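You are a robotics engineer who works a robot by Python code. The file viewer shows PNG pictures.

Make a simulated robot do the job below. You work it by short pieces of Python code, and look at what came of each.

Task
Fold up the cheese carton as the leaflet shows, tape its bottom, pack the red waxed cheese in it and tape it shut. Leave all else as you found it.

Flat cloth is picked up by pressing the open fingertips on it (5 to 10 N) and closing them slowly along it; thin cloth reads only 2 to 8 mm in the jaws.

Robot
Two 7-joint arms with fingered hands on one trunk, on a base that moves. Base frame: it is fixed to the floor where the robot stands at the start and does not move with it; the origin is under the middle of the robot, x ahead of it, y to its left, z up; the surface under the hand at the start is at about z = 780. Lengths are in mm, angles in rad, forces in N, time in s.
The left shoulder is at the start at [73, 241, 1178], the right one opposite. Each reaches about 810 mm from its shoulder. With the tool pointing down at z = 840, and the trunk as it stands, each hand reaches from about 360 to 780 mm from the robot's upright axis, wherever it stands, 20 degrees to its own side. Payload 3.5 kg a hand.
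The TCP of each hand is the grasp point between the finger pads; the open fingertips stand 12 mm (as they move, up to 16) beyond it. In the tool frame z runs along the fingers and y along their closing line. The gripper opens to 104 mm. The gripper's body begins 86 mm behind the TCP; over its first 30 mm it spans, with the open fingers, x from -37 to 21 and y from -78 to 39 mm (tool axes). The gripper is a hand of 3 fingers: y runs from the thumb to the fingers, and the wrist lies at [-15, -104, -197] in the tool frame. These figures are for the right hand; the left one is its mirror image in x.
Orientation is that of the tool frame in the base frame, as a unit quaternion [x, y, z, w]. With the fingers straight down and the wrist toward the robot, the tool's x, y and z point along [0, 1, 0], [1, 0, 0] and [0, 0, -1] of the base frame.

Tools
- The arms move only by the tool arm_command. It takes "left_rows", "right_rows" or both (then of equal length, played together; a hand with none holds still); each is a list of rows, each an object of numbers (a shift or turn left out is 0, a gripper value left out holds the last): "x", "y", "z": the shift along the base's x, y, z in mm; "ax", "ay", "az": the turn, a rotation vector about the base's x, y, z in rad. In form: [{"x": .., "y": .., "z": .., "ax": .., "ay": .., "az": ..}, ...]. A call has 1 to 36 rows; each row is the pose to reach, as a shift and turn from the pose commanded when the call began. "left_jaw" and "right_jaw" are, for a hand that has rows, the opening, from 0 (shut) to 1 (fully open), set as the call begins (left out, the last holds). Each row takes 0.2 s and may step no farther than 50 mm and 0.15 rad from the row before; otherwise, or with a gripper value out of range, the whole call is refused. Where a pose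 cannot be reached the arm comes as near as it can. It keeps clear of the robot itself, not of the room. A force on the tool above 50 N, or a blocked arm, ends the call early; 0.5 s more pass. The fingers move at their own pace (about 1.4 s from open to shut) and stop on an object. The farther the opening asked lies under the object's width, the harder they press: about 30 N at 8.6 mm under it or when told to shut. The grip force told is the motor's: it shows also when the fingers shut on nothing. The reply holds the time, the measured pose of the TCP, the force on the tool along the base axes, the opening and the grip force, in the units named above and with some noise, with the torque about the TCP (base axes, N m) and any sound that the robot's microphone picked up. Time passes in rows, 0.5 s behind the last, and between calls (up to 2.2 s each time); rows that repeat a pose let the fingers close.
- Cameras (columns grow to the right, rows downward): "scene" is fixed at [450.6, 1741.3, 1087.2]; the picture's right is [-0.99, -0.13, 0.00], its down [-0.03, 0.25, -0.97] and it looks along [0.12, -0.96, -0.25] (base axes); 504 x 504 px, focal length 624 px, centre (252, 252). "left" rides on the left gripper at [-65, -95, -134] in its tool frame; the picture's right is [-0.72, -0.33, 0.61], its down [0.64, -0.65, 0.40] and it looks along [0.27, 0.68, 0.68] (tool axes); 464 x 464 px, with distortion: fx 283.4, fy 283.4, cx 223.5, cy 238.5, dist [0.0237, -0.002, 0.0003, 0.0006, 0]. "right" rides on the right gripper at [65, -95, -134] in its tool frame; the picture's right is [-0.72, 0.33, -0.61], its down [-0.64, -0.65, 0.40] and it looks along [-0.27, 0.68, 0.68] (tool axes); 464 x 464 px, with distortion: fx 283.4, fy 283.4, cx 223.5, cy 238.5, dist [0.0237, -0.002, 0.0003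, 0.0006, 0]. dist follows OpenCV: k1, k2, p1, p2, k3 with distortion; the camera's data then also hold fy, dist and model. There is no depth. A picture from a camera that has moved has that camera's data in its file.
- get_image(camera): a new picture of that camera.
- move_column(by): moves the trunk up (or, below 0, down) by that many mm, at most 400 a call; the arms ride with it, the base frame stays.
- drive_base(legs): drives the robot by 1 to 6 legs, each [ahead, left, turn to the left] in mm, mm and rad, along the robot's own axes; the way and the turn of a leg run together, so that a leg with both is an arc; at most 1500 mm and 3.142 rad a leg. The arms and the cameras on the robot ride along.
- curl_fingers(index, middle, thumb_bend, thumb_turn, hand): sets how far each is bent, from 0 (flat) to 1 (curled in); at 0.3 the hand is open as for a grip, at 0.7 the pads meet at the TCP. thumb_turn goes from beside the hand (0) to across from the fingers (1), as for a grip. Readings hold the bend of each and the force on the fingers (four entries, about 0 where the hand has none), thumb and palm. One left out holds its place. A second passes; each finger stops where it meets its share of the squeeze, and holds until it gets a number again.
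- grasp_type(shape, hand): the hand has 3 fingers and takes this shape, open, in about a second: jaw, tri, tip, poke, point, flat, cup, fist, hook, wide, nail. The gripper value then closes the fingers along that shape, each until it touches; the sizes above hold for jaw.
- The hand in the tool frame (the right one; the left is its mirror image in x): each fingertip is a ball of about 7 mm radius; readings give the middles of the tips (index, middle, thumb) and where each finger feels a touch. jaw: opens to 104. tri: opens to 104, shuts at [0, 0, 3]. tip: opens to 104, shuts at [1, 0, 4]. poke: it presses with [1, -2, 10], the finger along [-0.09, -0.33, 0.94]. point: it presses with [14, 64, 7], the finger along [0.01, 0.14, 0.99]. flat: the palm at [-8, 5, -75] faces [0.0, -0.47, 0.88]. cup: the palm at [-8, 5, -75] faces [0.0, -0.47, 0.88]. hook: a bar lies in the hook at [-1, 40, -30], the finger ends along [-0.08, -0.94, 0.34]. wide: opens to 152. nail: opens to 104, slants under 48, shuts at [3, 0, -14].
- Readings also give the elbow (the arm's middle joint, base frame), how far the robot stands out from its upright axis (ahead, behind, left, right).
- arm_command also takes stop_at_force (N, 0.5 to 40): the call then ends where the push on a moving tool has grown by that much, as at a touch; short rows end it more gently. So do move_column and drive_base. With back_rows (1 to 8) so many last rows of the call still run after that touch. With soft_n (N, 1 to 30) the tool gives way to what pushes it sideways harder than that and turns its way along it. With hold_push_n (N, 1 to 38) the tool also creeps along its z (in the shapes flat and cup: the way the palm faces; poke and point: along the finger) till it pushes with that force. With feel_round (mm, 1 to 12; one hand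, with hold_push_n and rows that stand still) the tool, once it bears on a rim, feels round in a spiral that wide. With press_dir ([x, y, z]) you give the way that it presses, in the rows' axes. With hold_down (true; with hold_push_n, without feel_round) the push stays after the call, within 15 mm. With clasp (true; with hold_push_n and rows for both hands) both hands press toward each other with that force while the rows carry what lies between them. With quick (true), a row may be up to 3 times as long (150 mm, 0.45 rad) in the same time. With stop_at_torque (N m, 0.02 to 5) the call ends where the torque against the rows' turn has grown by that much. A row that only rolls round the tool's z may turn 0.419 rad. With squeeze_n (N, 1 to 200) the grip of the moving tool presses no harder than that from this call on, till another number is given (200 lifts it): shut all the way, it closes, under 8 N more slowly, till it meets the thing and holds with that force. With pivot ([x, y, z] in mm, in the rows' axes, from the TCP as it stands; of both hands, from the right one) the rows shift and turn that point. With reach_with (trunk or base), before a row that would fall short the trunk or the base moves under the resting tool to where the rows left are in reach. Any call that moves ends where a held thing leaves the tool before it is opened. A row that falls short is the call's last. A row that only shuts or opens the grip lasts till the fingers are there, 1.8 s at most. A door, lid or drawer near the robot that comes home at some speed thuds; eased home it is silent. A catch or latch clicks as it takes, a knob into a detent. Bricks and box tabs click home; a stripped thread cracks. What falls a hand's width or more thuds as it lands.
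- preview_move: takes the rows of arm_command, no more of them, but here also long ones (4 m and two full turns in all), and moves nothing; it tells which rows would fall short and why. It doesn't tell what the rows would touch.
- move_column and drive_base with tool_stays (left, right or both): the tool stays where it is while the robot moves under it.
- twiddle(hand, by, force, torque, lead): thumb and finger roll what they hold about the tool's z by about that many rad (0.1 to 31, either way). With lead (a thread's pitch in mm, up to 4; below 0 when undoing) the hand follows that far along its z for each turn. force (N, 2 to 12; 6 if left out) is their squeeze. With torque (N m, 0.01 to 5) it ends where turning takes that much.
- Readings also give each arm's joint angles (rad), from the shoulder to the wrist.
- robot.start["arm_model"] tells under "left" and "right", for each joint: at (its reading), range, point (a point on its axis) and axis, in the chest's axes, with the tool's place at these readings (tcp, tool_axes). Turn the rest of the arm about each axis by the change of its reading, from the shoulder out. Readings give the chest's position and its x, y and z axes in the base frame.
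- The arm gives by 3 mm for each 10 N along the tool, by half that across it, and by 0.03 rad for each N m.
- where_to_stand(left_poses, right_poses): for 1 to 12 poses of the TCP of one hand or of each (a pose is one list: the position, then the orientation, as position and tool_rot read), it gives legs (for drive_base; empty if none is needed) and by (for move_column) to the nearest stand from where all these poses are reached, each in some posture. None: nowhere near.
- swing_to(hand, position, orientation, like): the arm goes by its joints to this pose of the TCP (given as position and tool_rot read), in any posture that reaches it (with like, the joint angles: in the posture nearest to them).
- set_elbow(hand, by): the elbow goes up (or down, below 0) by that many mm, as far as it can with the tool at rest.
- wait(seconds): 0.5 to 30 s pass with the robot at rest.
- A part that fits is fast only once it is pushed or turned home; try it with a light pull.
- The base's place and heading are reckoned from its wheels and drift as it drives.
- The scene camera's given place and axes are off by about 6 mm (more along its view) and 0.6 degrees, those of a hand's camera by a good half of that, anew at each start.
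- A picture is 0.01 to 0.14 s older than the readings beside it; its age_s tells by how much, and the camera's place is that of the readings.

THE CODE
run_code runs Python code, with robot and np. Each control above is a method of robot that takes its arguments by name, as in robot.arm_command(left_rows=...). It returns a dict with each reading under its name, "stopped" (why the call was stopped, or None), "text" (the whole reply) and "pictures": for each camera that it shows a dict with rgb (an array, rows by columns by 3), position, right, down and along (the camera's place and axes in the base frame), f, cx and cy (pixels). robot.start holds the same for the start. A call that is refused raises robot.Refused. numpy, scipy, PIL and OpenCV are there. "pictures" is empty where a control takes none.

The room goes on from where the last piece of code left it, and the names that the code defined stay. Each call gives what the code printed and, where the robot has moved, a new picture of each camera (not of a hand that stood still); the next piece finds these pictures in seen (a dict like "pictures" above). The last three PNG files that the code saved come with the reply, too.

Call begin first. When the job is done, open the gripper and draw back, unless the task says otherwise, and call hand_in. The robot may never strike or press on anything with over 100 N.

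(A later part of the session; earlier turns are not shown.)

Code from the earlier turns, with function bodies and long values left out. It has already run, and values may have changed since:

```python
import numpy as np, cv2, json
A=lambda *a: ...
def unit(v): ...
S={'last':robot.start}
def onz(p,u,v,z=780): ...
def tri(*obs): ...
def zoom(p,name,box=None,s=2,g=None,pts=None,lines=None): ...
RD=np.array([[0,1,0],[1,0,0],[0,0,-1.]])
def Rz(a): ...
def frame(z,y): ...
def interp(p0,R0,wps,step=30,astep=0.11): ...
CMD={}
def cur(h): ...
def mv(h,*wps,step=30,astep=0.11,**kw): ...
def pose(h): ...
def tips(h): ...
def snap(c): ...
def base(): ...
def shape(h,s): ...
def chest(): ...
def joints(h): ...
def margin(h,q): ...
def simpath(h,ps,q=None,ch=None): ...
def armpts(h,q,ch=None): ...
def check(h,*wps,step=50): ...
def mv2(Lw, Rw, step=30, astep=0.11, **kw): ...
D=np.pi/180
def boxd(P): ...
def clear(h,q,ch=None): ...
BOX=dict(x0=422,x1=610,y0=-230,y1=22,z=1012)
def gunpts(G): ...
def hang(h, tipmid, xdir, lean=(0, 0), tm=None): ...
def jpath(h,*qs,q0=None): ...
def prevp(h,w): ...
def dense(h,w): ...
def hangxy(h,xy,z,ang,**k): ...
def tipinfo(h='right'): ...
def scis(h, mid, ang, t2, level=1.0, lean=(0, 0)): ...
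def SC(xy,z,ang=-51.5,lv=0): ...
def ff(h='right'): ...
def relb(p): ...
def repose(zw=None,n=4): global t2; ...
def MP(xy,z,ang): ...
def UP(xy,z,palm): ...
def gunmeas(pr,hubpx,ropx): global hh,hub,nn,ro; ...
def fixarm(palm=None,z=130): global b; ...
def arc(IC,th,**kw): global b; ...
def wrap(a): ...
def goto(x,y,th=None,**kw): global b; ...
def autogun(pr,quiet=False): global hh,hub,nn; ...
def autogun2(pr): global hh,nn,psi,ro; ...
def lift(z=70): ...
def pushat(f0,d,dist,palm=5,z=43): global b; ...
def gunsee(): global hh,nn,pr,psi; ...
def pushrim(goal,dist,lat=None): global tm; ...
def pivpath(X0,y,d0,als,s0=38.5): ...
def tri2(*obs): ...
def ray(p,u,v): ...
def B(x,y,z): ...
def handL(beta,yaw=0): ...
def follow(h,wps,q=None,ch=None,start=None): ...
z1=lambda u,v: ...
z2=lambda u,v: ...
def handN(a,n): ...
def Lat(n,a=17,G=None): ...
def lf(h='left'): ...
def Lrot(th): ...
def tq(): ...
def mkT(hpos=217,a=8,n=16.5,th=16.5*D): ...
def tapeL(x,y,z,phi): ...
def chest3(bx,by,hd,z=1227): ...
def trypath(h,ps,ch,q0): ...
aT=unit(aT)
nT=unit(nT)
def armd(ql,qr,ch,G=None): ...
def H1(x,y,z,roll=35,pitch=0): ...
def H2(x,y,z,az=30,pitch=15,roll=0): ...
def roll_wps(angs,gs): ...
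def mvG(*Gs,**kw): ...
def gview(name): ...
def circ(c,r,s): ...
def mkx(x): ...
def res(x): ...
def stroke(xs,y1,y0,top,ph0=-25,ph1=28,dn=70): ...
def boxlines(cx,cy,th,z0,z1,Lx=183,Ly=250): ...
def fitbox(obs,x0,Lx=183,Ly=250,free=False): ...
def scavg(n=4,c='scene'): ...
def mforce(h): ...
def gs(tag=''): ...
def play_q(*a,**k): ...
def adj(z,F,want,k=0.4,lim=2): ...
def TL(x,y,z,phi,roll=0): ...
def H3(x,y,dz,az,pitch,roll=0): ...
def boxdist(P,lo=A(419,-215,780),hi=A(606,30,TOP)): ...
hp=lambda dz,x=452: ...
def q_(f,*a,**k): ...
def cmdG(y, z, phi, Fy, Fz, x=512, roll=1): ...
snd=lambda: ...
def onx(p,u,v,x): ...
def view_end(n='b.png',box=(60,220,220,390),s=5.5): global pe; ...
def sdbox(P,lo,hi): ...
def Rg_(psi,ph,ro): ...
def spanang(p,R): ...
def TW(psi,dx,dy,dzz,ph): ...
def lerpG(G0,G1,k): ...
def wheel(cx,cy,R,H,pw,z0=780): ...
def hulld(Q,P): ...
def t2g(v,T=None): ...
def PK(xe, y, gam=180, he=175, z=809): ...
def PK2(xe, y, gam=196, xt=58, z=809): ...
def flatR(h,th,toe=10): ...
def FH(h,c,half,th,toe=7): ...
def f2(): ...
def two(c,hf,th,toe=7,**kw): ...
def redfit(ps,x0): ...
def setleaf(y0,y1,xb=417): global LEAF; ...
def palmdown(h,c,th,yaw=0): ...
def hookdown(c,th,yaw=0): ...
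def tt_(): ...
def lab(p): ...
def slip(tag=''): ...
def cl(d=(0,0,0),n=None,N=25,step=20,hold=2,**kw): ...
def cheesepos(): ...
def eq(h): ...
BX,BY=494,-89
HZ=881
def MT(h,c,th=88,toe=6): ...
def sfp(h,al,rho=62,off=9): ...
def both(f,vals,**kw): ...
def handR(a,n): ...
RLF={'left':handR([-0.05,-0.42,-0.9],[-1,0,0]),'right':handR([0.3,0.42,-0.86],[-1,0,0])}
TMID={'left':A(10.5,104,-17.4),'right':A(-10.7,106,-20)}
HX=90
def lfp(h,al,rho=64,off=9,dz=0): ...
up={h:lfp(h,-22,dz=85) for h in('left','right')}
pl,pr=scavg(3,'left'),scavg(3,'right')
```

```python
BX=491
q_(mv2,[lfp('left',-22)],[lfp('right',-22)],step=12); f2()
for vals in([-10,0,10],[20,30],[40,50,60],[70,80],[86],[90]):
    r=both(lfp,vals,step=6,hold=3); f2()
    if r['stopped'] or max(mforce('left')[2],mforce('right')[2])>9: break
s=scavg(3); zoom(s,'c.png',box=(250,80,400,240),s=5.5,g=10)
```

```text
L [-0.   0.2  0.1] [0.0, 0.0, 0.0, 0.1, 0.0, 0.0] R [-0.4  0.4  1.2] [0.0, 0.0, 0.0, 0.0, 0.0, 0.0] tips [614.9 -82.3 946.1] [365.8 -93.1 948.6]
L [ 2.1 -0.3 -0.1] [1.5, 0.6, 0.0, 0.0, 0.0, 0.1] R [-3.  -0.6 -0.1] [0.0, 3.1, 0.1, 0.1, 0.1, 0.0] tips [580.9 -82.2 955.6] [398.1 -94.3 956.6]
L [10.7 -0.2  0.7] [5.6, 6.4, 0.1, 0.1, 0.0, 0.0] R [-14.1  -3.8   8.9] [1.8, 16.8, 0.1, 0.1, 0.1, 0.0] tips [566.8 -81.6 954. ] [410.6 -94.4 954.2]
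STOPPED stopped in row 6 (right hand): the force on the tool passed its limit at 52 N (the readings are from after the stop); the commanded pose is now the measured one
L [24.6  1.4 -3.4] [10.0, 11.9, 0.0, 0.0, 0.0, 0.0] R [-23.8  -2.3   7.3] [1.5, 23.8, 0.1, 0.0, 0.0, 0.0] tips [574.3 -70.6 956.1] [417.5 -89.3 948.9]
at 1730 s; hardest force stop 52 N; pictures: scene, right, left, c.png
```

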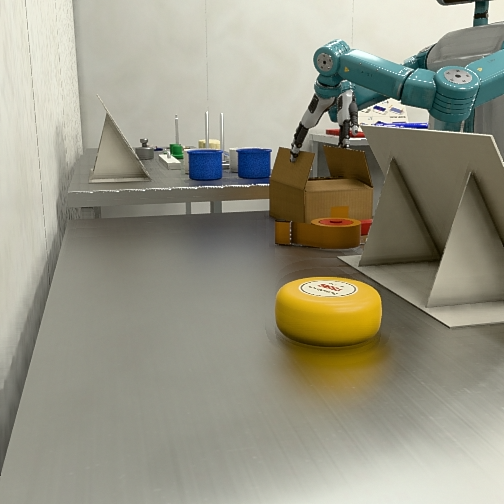

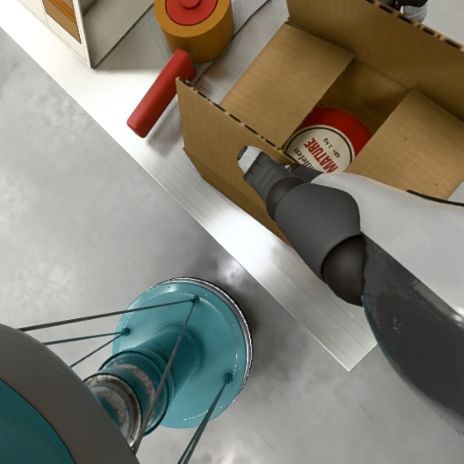

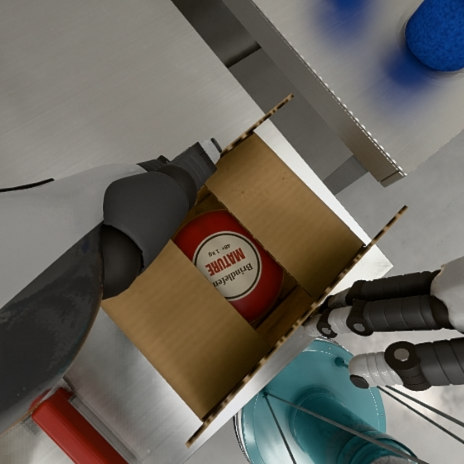

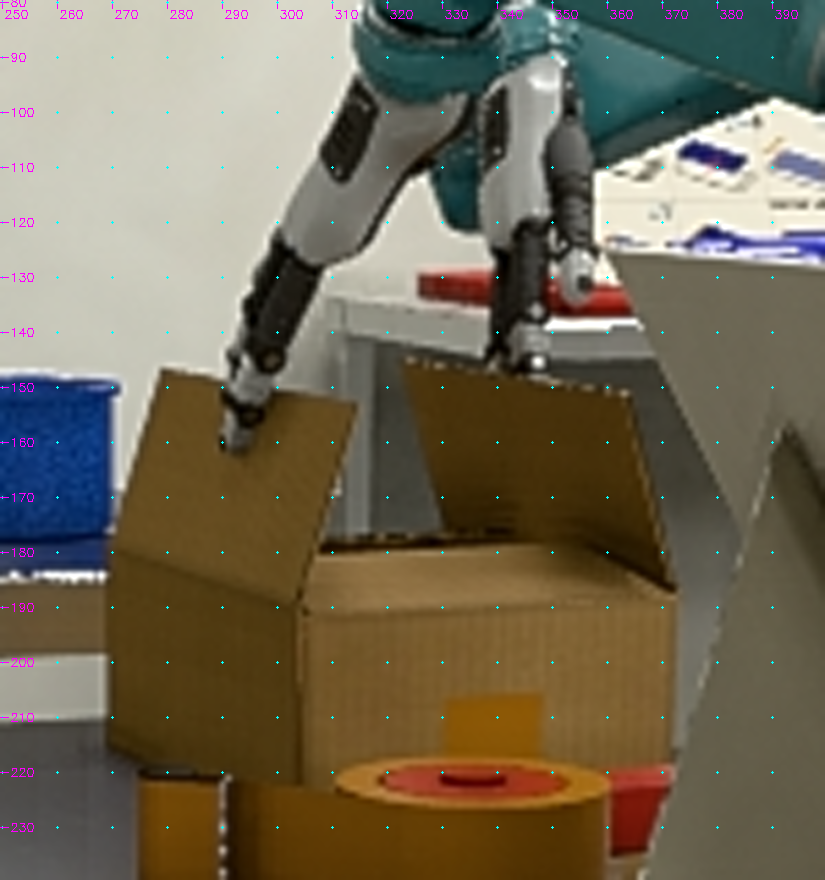

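```python
CMD.clear()
pL,RL_=pose('left'); pR,RR_=pose('right')
for k in(1,2,3):
    q_(mv2,[(pL+A(18*k,0,3*k),RL_)],[(pR+A(-18*k,0,3*k),RR_)],step=6,hold=2); f2()
CMD.clear()
q_(mv2,[lfp('left',-28,dz=85)],[lfp('right',-28,dz=85)],step=12); CMD.clear(); q_(mv2,[lfp('left',-28,dz=85)],[lfp('right',-28,dz=85)],step=12); f2()
pl,pr=scavg(3,'left'),scavg(3,'right')
zoom(pl,'a.png',box=(80,120,420,464),s=2.7,g=20,lines=boxlines(BX,BY,0,881,971,184,238))
s=scavg(3); zoom(s,'c.png',box=(250,110,400,240),s=6,g=10)
```

```text
L [ 9.5  3.  -1.2] [2.2, 5.2, 0.0, 0.0, 0.1, 0.0] R [-11.4  -0.4  -1.1] [0.0, 10.2, 0.0, 0.0, 0.0, 0.1] tips [574.6 -74.9 956.4] [409.1 -93.1 948.4]
L [-0.3 -0.2 -0. ] [0.0, 0.1, 0.0, 0.0, 0.1, 0.0] R [ 0.2 -0.   0. ] [0.0, 0.0, 0.1, 0.0, 0.0, 0.1] tips [596.6 -77.9 957.3] [395.4 -92.6 955.1]
L [ 0.7 -0.4  0.3] [0.1, 0.0, 0.0, 0.0, 0.1, 0.0] R [0.  0.1 0. ] [0.0, 0.0, 0.0, 0.0, 0.0, 0.0] tips [615.4 -78.1 960.3] [374.8 -93.3 956.5]
L [ 0.3 -1.3  0. ] [0.0, 0.0, 0.1, 0.1, 0.0, 0.0] R [0.4 0.7 0. ] [0.0, 0.0, 0.0, 0.0, 0.1, 0.1] tips [ 619.3  -81.8 1029.3] [ 361.   -95.2 1028.4]
at 1737 s; pictures: scene, right, left, a.png, c.png
```

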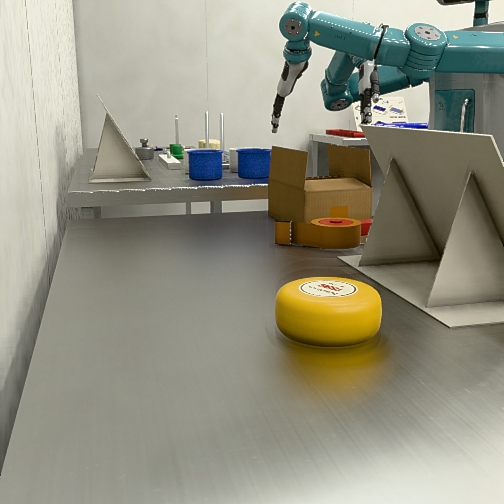

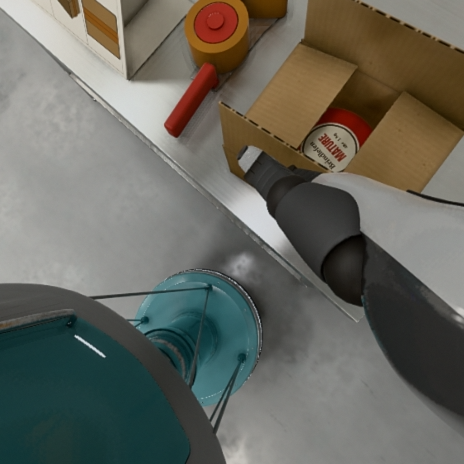

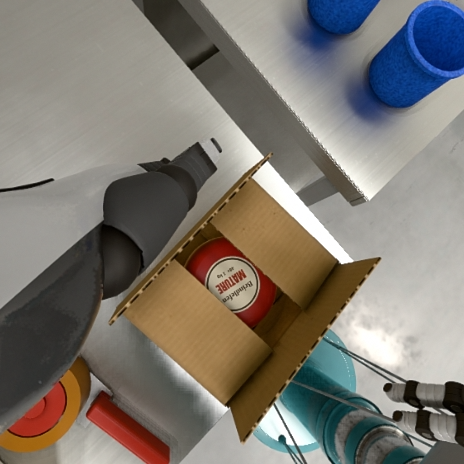

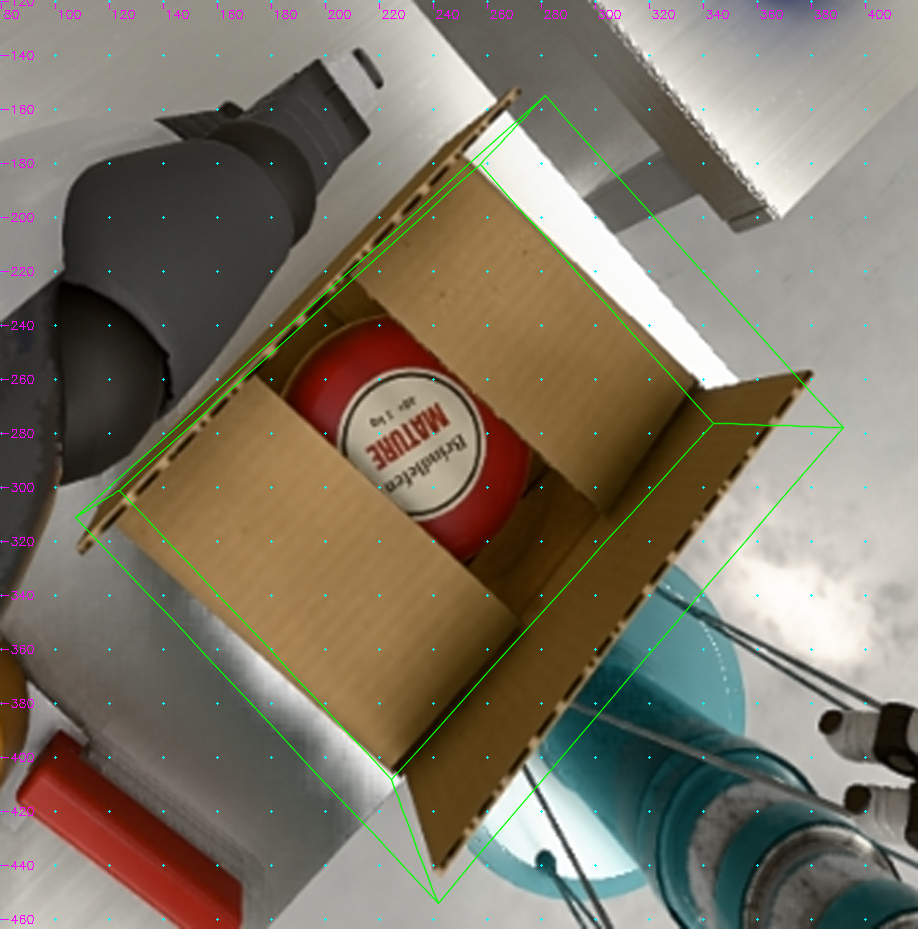

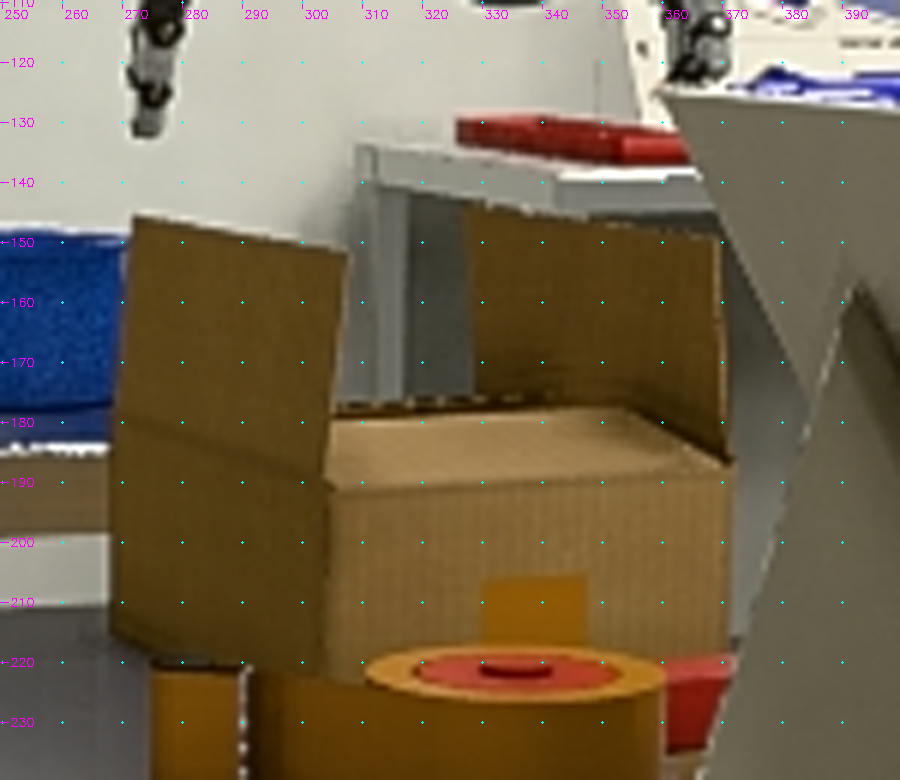

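```python
import inspect
ps=scavg(4); pl=snap('left'); pr=snap('right')
zoom(ps,'s.png',(130,130,390,330),4,g=20)
zoom(pl,'l.png',None,2,g=40); zoom(pr,'r.png',None,2,g=40)
print(pl['position'],pr['position'],base(),chest())
```

```text
[ 570.41  -37.71 1254.3 ] [ 301.55 -131.72 1252.3 ] [-24.56 -92.93  -0.02] (array([  24.92,  -91.3 , 1201.6 ]), array([[ 0.99,  0.02,  0.13],
       [-0.02,  1.  , -0.  ],
       [-0.13, -0.  ,  0.99]]))
at 1737 s; pictures: s.png, l.png, r.png
```

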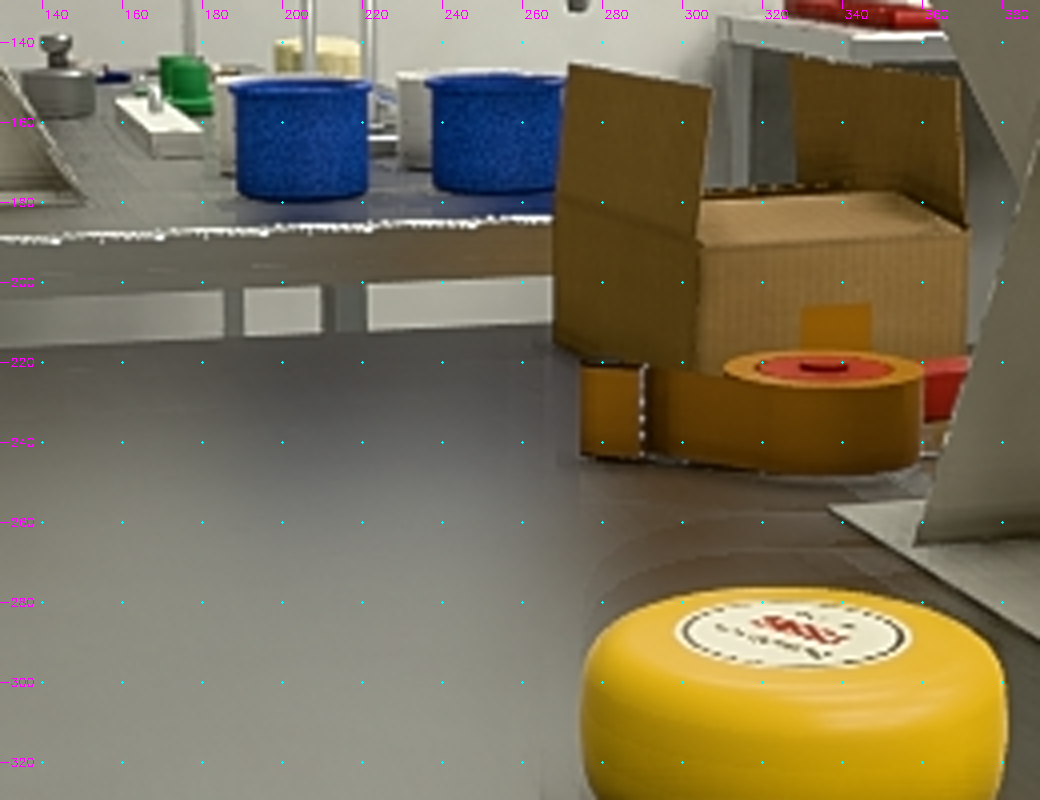

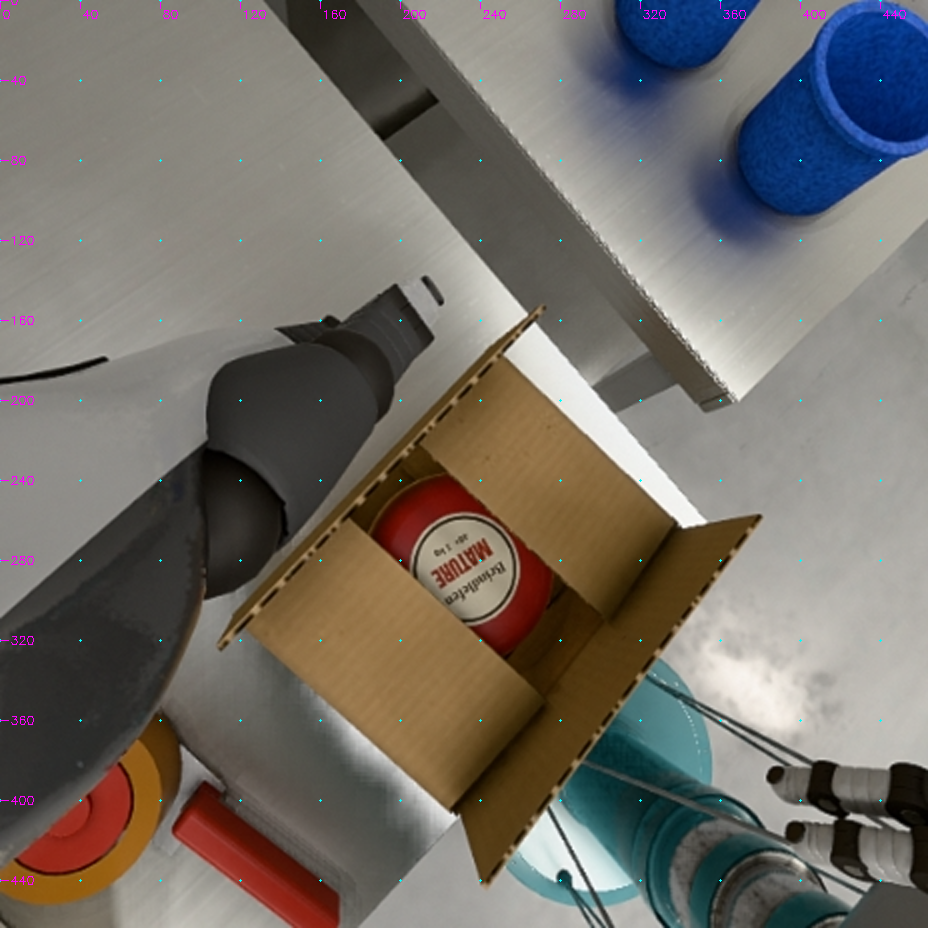

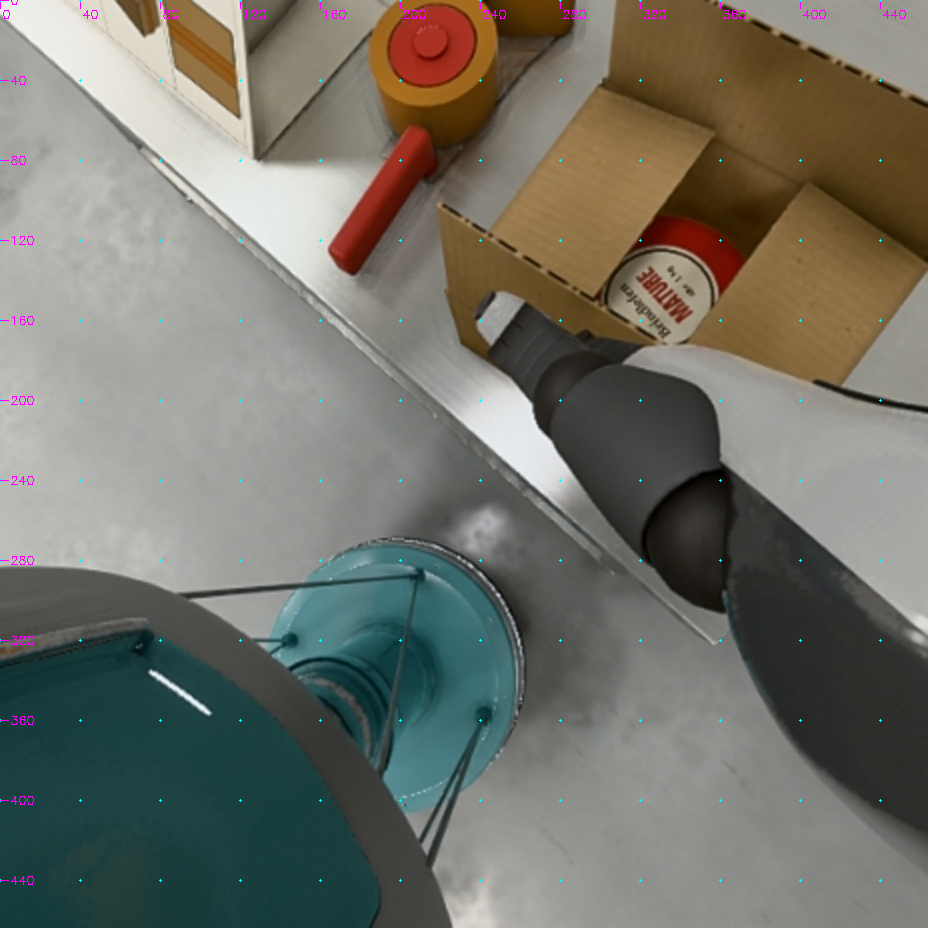

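```python
for nm,(u,v),z in [('farR',(543,310),972),('farL',(220,645),972),('nearR',(761,517),972),('nearL',(486,885),972),('hRfar',(502,357),883),('hRnear',(677,524),883),('hLfar',(251,632),883),('hLnear',(452,808),883),('iRfar',(424,447),900),('iRnear',(605,620),900),('iLfar',(351,517),900),('iLnear',(541,703),900)]:
    print(nm,onz(pl,u/2,v/2,z))
print(tri((pl,243,442.5),(pr,220,102.5)),tri((pl,351/2,517/2),(pr,715/2,132/2)),tri((pl,424/2,447/2),(pr,403,92)),tri((pl,251/2,632/2),(pr,301,44)))
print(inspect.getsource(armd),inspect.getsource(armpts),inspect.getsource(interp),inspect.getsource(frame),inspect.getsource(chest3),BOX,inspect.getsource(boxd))
print(joints('left'),joints('right'))
```

```text
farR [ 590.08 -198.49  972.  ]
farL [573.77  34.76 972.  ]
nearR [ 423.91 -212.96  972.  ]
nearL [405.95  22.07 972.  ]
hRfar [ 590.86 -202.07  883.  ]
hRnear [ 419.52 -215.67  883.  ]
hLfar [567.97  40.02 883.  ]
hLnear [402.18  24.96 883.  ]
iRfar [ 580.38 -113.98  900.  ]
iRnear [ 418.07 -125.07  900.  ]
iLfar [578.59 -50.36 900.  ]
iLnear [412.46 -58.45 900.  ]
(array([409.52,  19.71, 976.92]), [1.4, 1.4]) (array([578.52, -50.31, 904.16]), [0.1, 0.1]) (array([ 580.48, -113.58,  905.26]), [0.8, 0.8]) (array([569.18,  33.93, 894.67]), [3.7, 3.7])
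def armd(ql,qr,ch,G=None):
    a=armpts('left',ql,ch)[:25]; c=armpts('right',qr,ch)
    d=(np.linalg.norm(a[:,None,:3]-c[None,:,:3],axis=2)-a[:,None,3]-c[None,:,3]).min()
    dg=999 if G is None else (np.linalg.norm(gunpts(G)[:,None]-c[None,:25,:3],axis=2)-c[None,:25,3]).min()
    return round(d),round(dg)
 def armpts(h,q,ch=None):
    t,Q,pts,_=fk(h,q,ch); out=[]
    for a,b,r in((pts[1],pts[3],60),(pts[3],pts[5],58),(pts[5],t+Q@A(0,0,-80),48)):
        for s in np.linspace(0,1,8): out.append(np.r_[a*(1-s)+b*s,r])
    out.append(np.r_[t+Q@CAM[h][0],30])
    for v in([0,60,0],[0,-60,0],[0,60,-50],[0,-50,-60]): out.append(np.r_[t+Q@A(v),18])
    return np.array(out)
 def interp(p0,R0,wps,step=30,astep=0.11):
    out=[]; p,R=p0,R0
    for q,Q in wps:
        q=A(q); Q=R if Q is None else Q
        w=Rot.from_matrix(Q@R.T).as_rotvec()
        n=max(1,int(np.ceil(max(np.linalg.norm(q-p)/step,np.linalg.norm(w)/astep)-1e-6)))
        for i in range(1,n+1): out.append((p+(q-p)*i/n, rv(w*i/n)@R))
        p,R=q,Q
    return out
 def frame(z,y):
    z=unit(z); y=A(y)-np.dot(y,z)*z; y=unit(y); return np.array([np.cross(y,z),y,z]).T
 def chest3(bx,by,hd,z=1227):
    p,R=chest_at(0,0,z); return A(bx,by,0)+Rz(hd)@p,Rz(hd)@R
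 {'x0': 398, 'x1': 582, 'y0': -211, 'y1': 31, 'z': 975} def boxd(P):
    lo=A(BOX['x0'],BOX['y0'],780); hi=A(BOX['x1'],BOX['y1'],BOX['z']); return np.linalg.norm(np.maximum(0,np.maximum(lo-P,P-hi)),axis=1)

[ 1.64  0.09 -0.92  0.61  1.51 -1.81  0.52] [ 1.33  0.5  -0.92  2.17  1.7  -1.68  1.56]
at 1737 s; pictures: none, as the robot has not moved
```

```python
BX,BY,BT=496,-89,4.7*D
def Bp(u,v,z): return A(BX,BY,0)+Rz(BT)@A(u,v,0)+A(0,0,z)
def lfp2(h,side,al,rho=64,off=9,dz=0,v=14,R=None):
    a=al*D; R=Rz(BT)@(RLF[h] if R is None else R)
    c=Bp(side*(HX-rho*np.sin(a)+off*np.cos(a)),v,HZ+2+rho*np.cos(a)+off*np.sin(a)+dz)
    return c-R@TMID[h],R
RJ=Rz(BT+90*D)@RD
pl0,Rl0=cur('left'); pr0,Rr0=cur('right')
Lw1=(pl0+A(-90,130,30),Rl0)
check('left',Lw1,lfp2('left',-1,-8,dz=110),lfp2('left',-1,-8),lfp2('left',-1,30),lfp2('left',-1,60),lfp2('left',-1,90))
check('right',(pr0+A(0,0,30),Rr0),(Bp(34,0,1040),RJ),(Bp(34,0,875),RJ))
qr=simpath('right',interp(*cur('right'),[(pr0+A(0,0,30),Rr0),(Bp(34,0,1040),RJ),(Bp(34,0,875),RJ)],50,.2))[-1][0]
o=simpath('left',interp(*cur('left'),[Lw1,lfp2('left',-1,-8,dz=110),lfp2('left',-1,-8),lfp2('left',-1,30),lfp2('left',-1,60),lfp2('left',-1,90)],50,.2))
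print([armd(x[0],qr,chest())[0] for x in o]); print(tips('left'),tips('right'))
```

```text
left maxerr 0.0 0.0 margin 0.22 clear leaf/table [175 174 -21] q [ 1.42  0.61 -1.4   1.75  1.7  -1.23  1.12] elbow [ 306.51  293.7  1129.21]
    every row is in reach
right maxerr 0.0 0.0 margin 0.37 clear leaf/table [299 127 -48] q [ 1.31  0.12 -1.22  0.89  1.64 -1.2  -1.08] elbow [ 322.85 -346.6  1091.95]
    every row is in reach
[95, 122, 151, 182, 167, 157, 152, 149, 142, 132, 123, 106, 72, 42, 18]
[[ 618.45  -89.82 1039.43]
 [ 620.16  -73.85 1019.2 ]
 [ 607.2   -94.27 1091.34]] [[ 359.47  -87.6  1037.49]
 [ 362.6  -102.76 1019.31]
 [ 347.42  -79.89 1090.13]]
at 1737 s; pictures: scene
```

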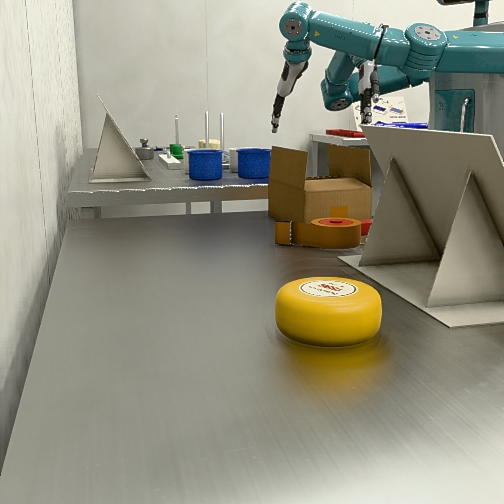

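```python
q_(mv2,[(pl0+A(0,0,30),Rl0),(pl0+A(-90,170,30),Rl0)],[(pr0+A(0,0,30),Rr0),(pr0+A(0,0,50),Rr0)])
shape('right','jaw')
q_(mv,'right',(Bp(34,0,1040),RJ),jaw=0.85)
q_(mv,'right',(Bp(34,0,935),RJ),stop_at_force=4)
print(tips('right'),mforce('right'))
ps=scavg(3); pl=snap('left'); pr=snap('right')
zoom(ps,'s.png',(220,60,420,260),4,g=20)
zoom(pl,'l.png',None,2); zoom(pr,'r.png',None,2)
```

```text
right p [ 274.37 -119.39 1128.7 ] F [-0.51 -0.77  0.3 ] M [-0.01  0.    0.04] w 100.2 gf 0.1 ff [0.0, 0.0, 0.1, 0.0, 0.1, 0.0]  
   stops so far : 3, the hardest at 52 N
[[6.0, 60.7, 2.2], [-10.1, 62.5, 4.3], [8.0, -51.4, 3.9]]
[[ 522.51  -34.55  930.97]
 [ 538.58  -33.6   930.5 ]
 [ 536.03 -137.41  931.26]] [ 0.41 -0.05 -0.4 ]
at 1749 s; pictures: scene, right, left, s.png, l.png, r.png
```

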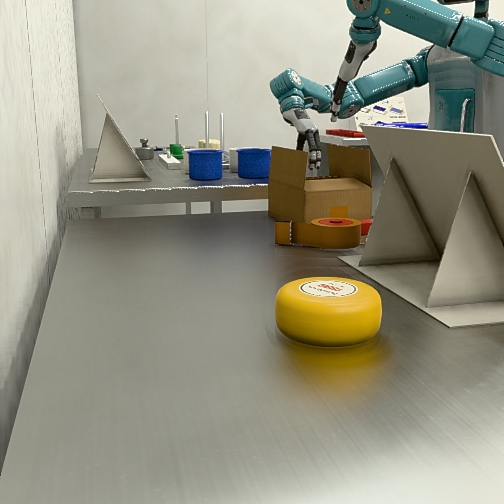

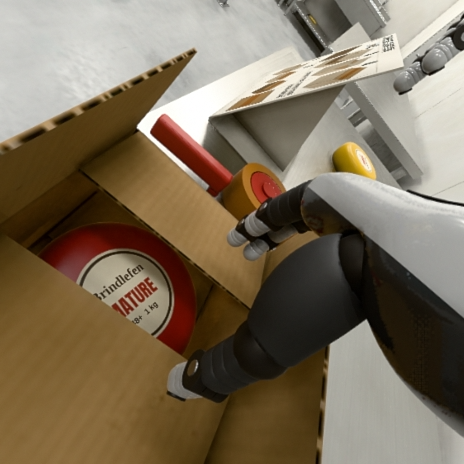

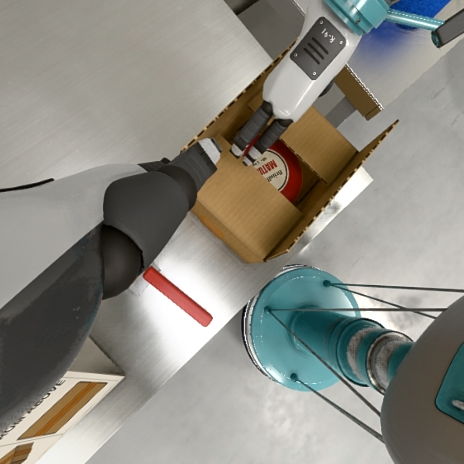

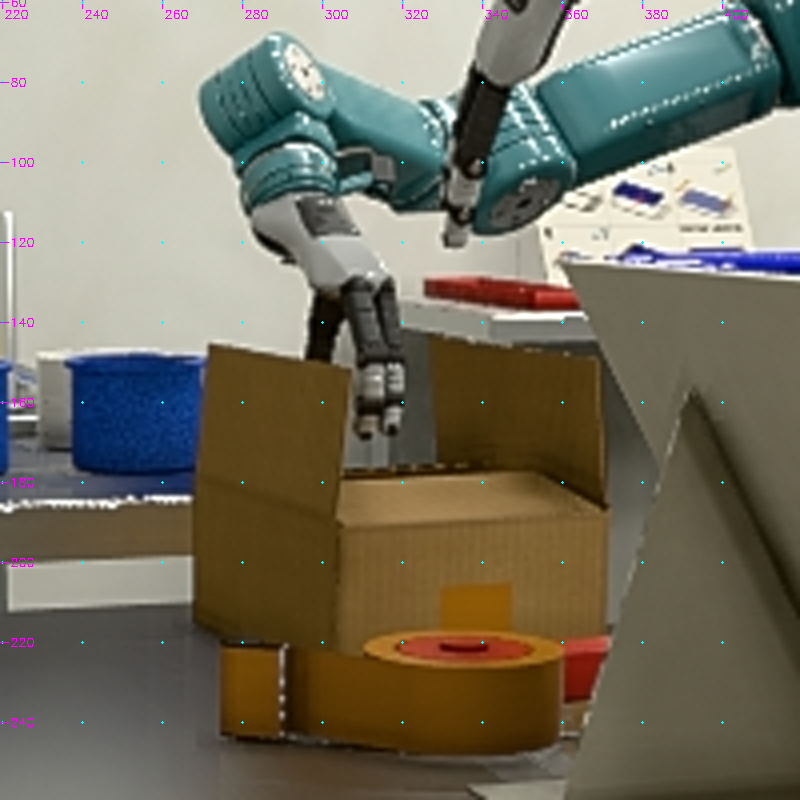

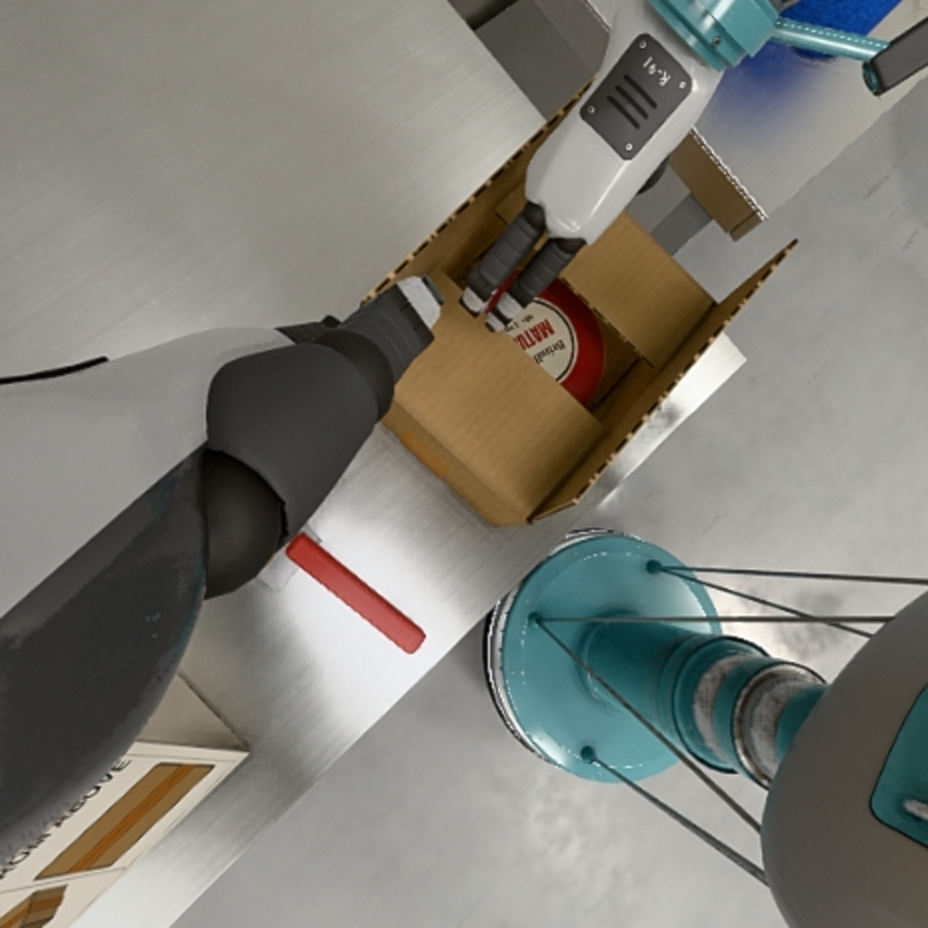

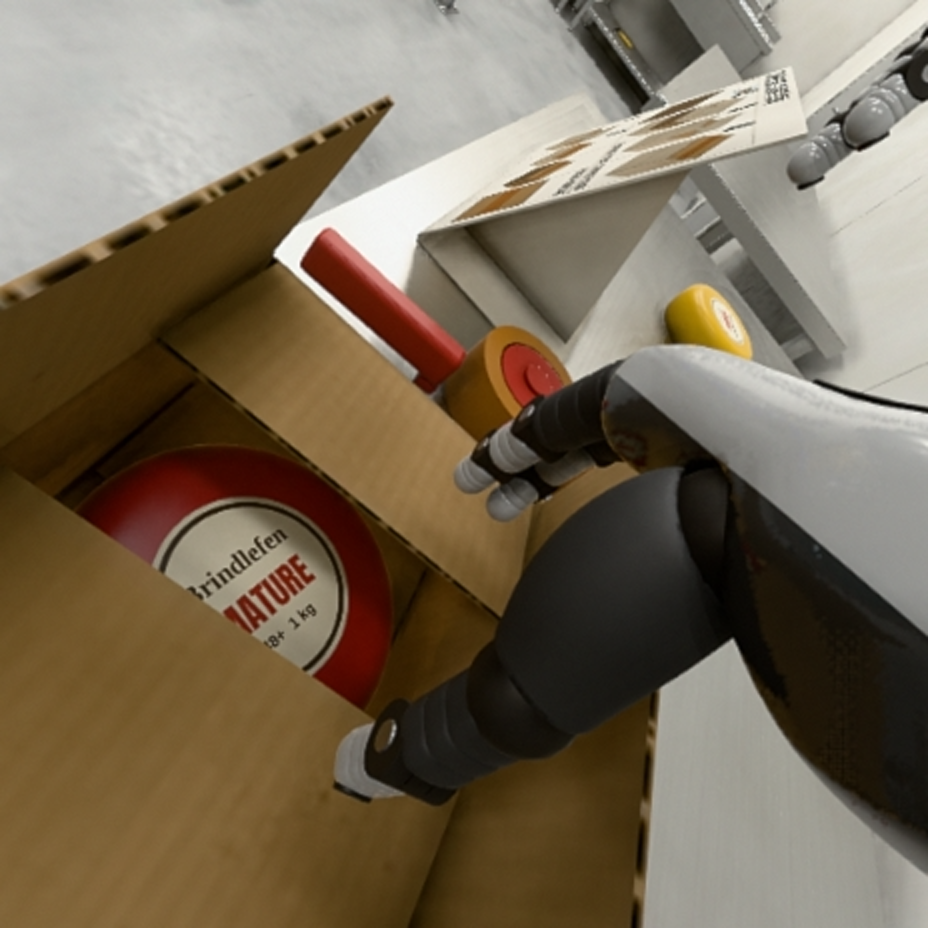

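```python
for z in (905,892,882,876):
    r=q_(mv,'right',(Bp(34,0,z),RJ),step=8,stop_at_force=12,hold=2)
    print(z,np.round(mforce('right'),1),tips('right')[:,2],S['last']['right_finger forces'])
    if r['stopped']: break
r=q_(mv,'left',lfp2('left',-1,-14,dz=120,v=60))
r=q_(mv,'left',lfp2('left',-1,-14,v=25),stop_at_force=4)
print(tips('left'),mforce('left'))
ps=scavg(3); pl=snap('left'); pr=snap('right')
zoom(ps,'s.png',(220,60,420,260),4,g=20)
```

```text
905 [ 0.3  0.1 -0.4] [901.84 901.39 902.18] [0.0, 0.0, 0.0, 0.0, 0.0, 0.0]
892 [-0.5  0.4  2.3] [888.84 888.4  887.88] [0.0, 0.8, 0.1, 0.0, 1.1, 0.0]
882 [ 0.2 -0.2  2.7] [878.25 878.3  878.87] [0.0, 1.4, 0.0, 0.0, 1.1, 0.1]
876 [0.3 0.8 3.1] [873.04 873.2  873.28] [0.0, 1.7, 0.1, 0.0, 1.9, 0.0]
[[ 380.99  -88.41  963.82]
 [ 381.53  -72.36  943.59]
 [ 369.94  -93.7  1015.7 ]] [-0.08  0.35 -0.7 ]
at 1761 s; pictures: scene, right, left, s.png
```

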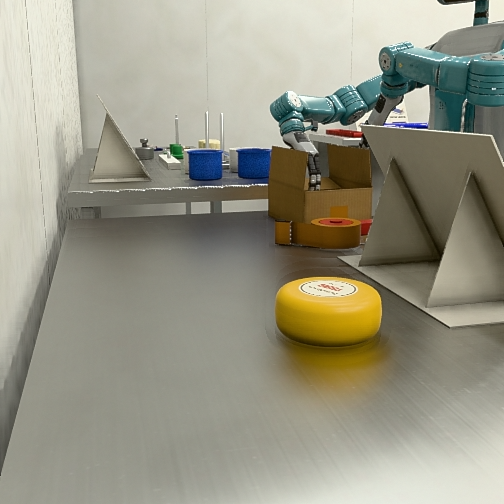

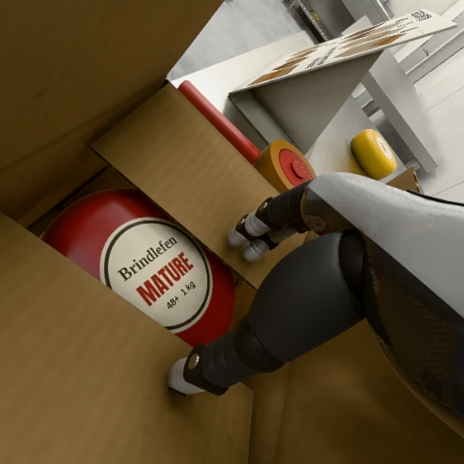

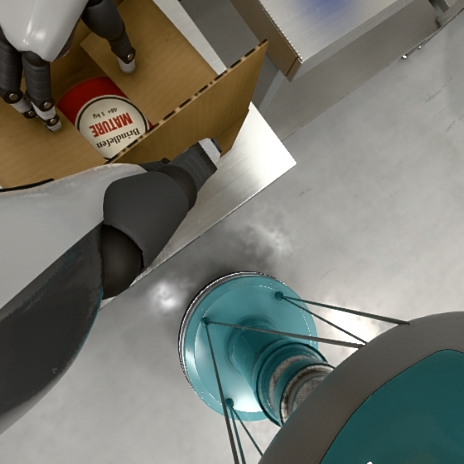

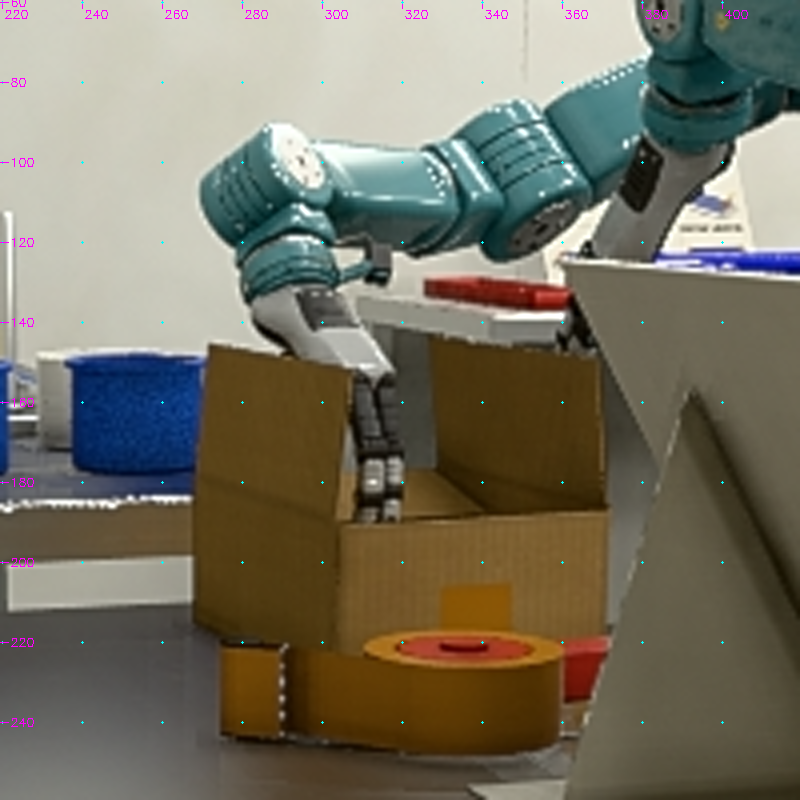

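```python
for z in (872,869,866,864):
    r=q_(mv,'right',(Bp(34,0,z),RJ),step=3,stop_at_force=8,hold=2)
    F=mforce('right'); print(z,np.round(F,1),tips('right')[:,2],S['last']['right_finger forces'])
    if r['stopped'] or F[2]>6.5: break
for al in (0,10,20,30,40):
    r=q_(mv,'left',lfp2('left',-1,al,v=20),step=8,stop_at_force=12,hold=2)
    print(al,np.round(mforce('left'),1),np.round(mforce('right'),1),tips('left')[1])
    if r['stopped']: break
ps=scavg(3)
zoom(ps,'s.png',(220,60,420,260),4,g=20)
```

```text
872 [0.7 0.8 4. ] [868.85 868.99 869.58] [0.0, 1.8, 0.0, 0.1, 2.3, 0.1]
869 [0.  0.7 4.7] [866.45 866.59 868.87] [0.2, 1.7, 0.0, 0.0, 2.8, 0.0]
866 [0.  0.7 9.4] [865.61 866.39 868.  ] [1.1, 0.9, 0.0, 0.1, 7.3, 0.0]
0 [0.  0.3 0.4] [-0.1  0.7  8.8] [396.47 -76.32 945.89]
10 [-1.3  0.1  0.1] [-0.1  0.7  8.7] [407.55 -75.5  946.69]
20 [-3.7  0.4  1.3] [0.2 0.8 8.3] [414.81 -74.89 947.91]
30 [-5.7  0.3  2.7] [0.6 0.6 7.8] [424.5  -73.43 944.38]
40 [-6.8 -0.2  1.7] [0.6 1.  8.2] [434.31 -72.2  938.08]
at 1771 s; pictures: scene, right, left, s.png
```

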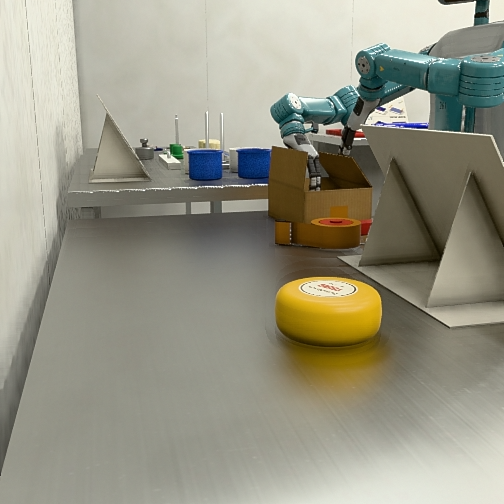

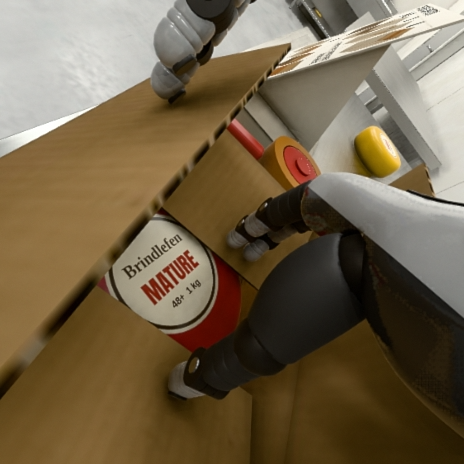

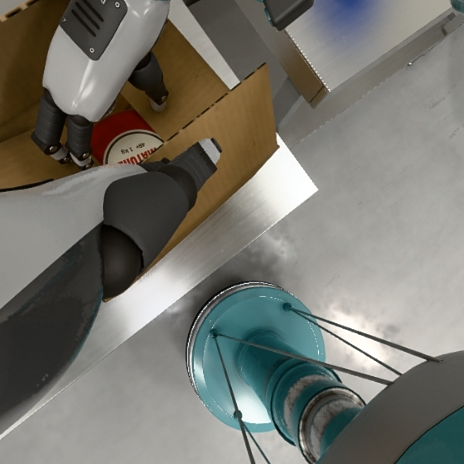

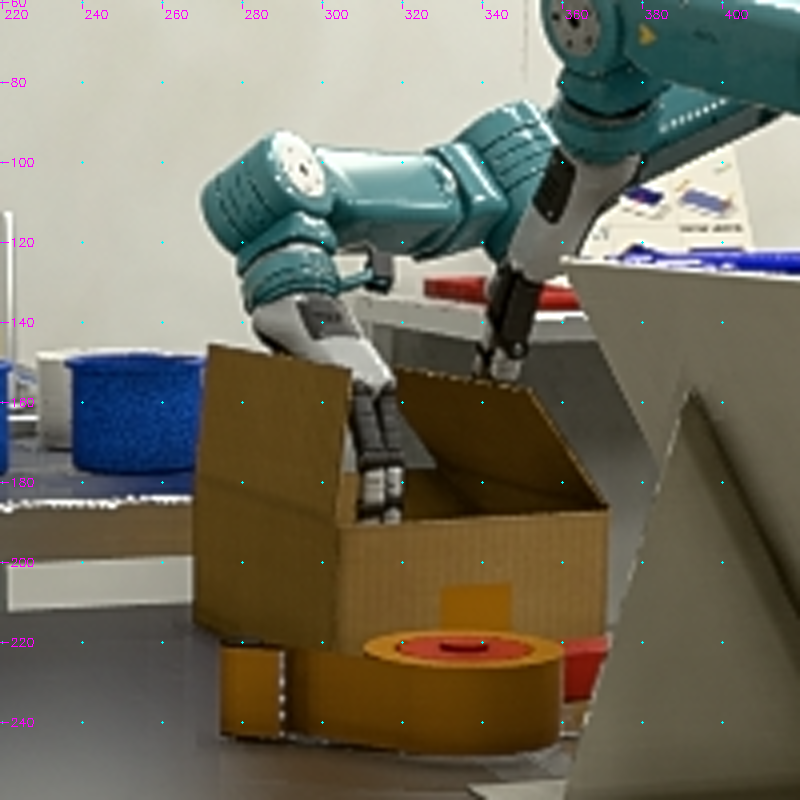

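```python
for al in (50,60,70,78,84,88,91):
    r=q_(mv,'left',lfp2('left',-1,al,v=20),step=8,stop_at_force=12,hold=2)
    F=mforce('left'); print(al,np.round(F,1),np.round(mforce('right'),1),tips('left')[1])
    if r['stopped'] or F[2]>9: break
ps=scavg(3)
zoom(ps,'s.png',(220,60,420,260),4,g=20)
```

```text
50 [-6.1 -0.5  2.8] [0.7 0.7 8.1] [450.81 -74.16 933.57]
60 [-4.7 -0.4  3.5] [0.6 0.8 8.2] [457.26 -71.37 923.8 ]
70 [-3.  -0.2  3.4] [0.1 0.6 8.5] [466.55 -72.31 914.91]
78 [0.1 0.1 4.7] [-0.3  0.6  8.3] [469.02 -69.83 909.26]
84 [-0.3 -0.3  4.1] [0.3 0.8 8.1] [470.98 -71.36 901.15]
88 [-0.3 -0.6  3.7] [-0.1  0.7  8.2] [473.04 -70.48 897.49]
91 [-0.9 -0.7  3.5] [0.  1.2 8.1] [470.96 -70.26 892.79]
at 1779 s; pictures: scene, left, s.png
```

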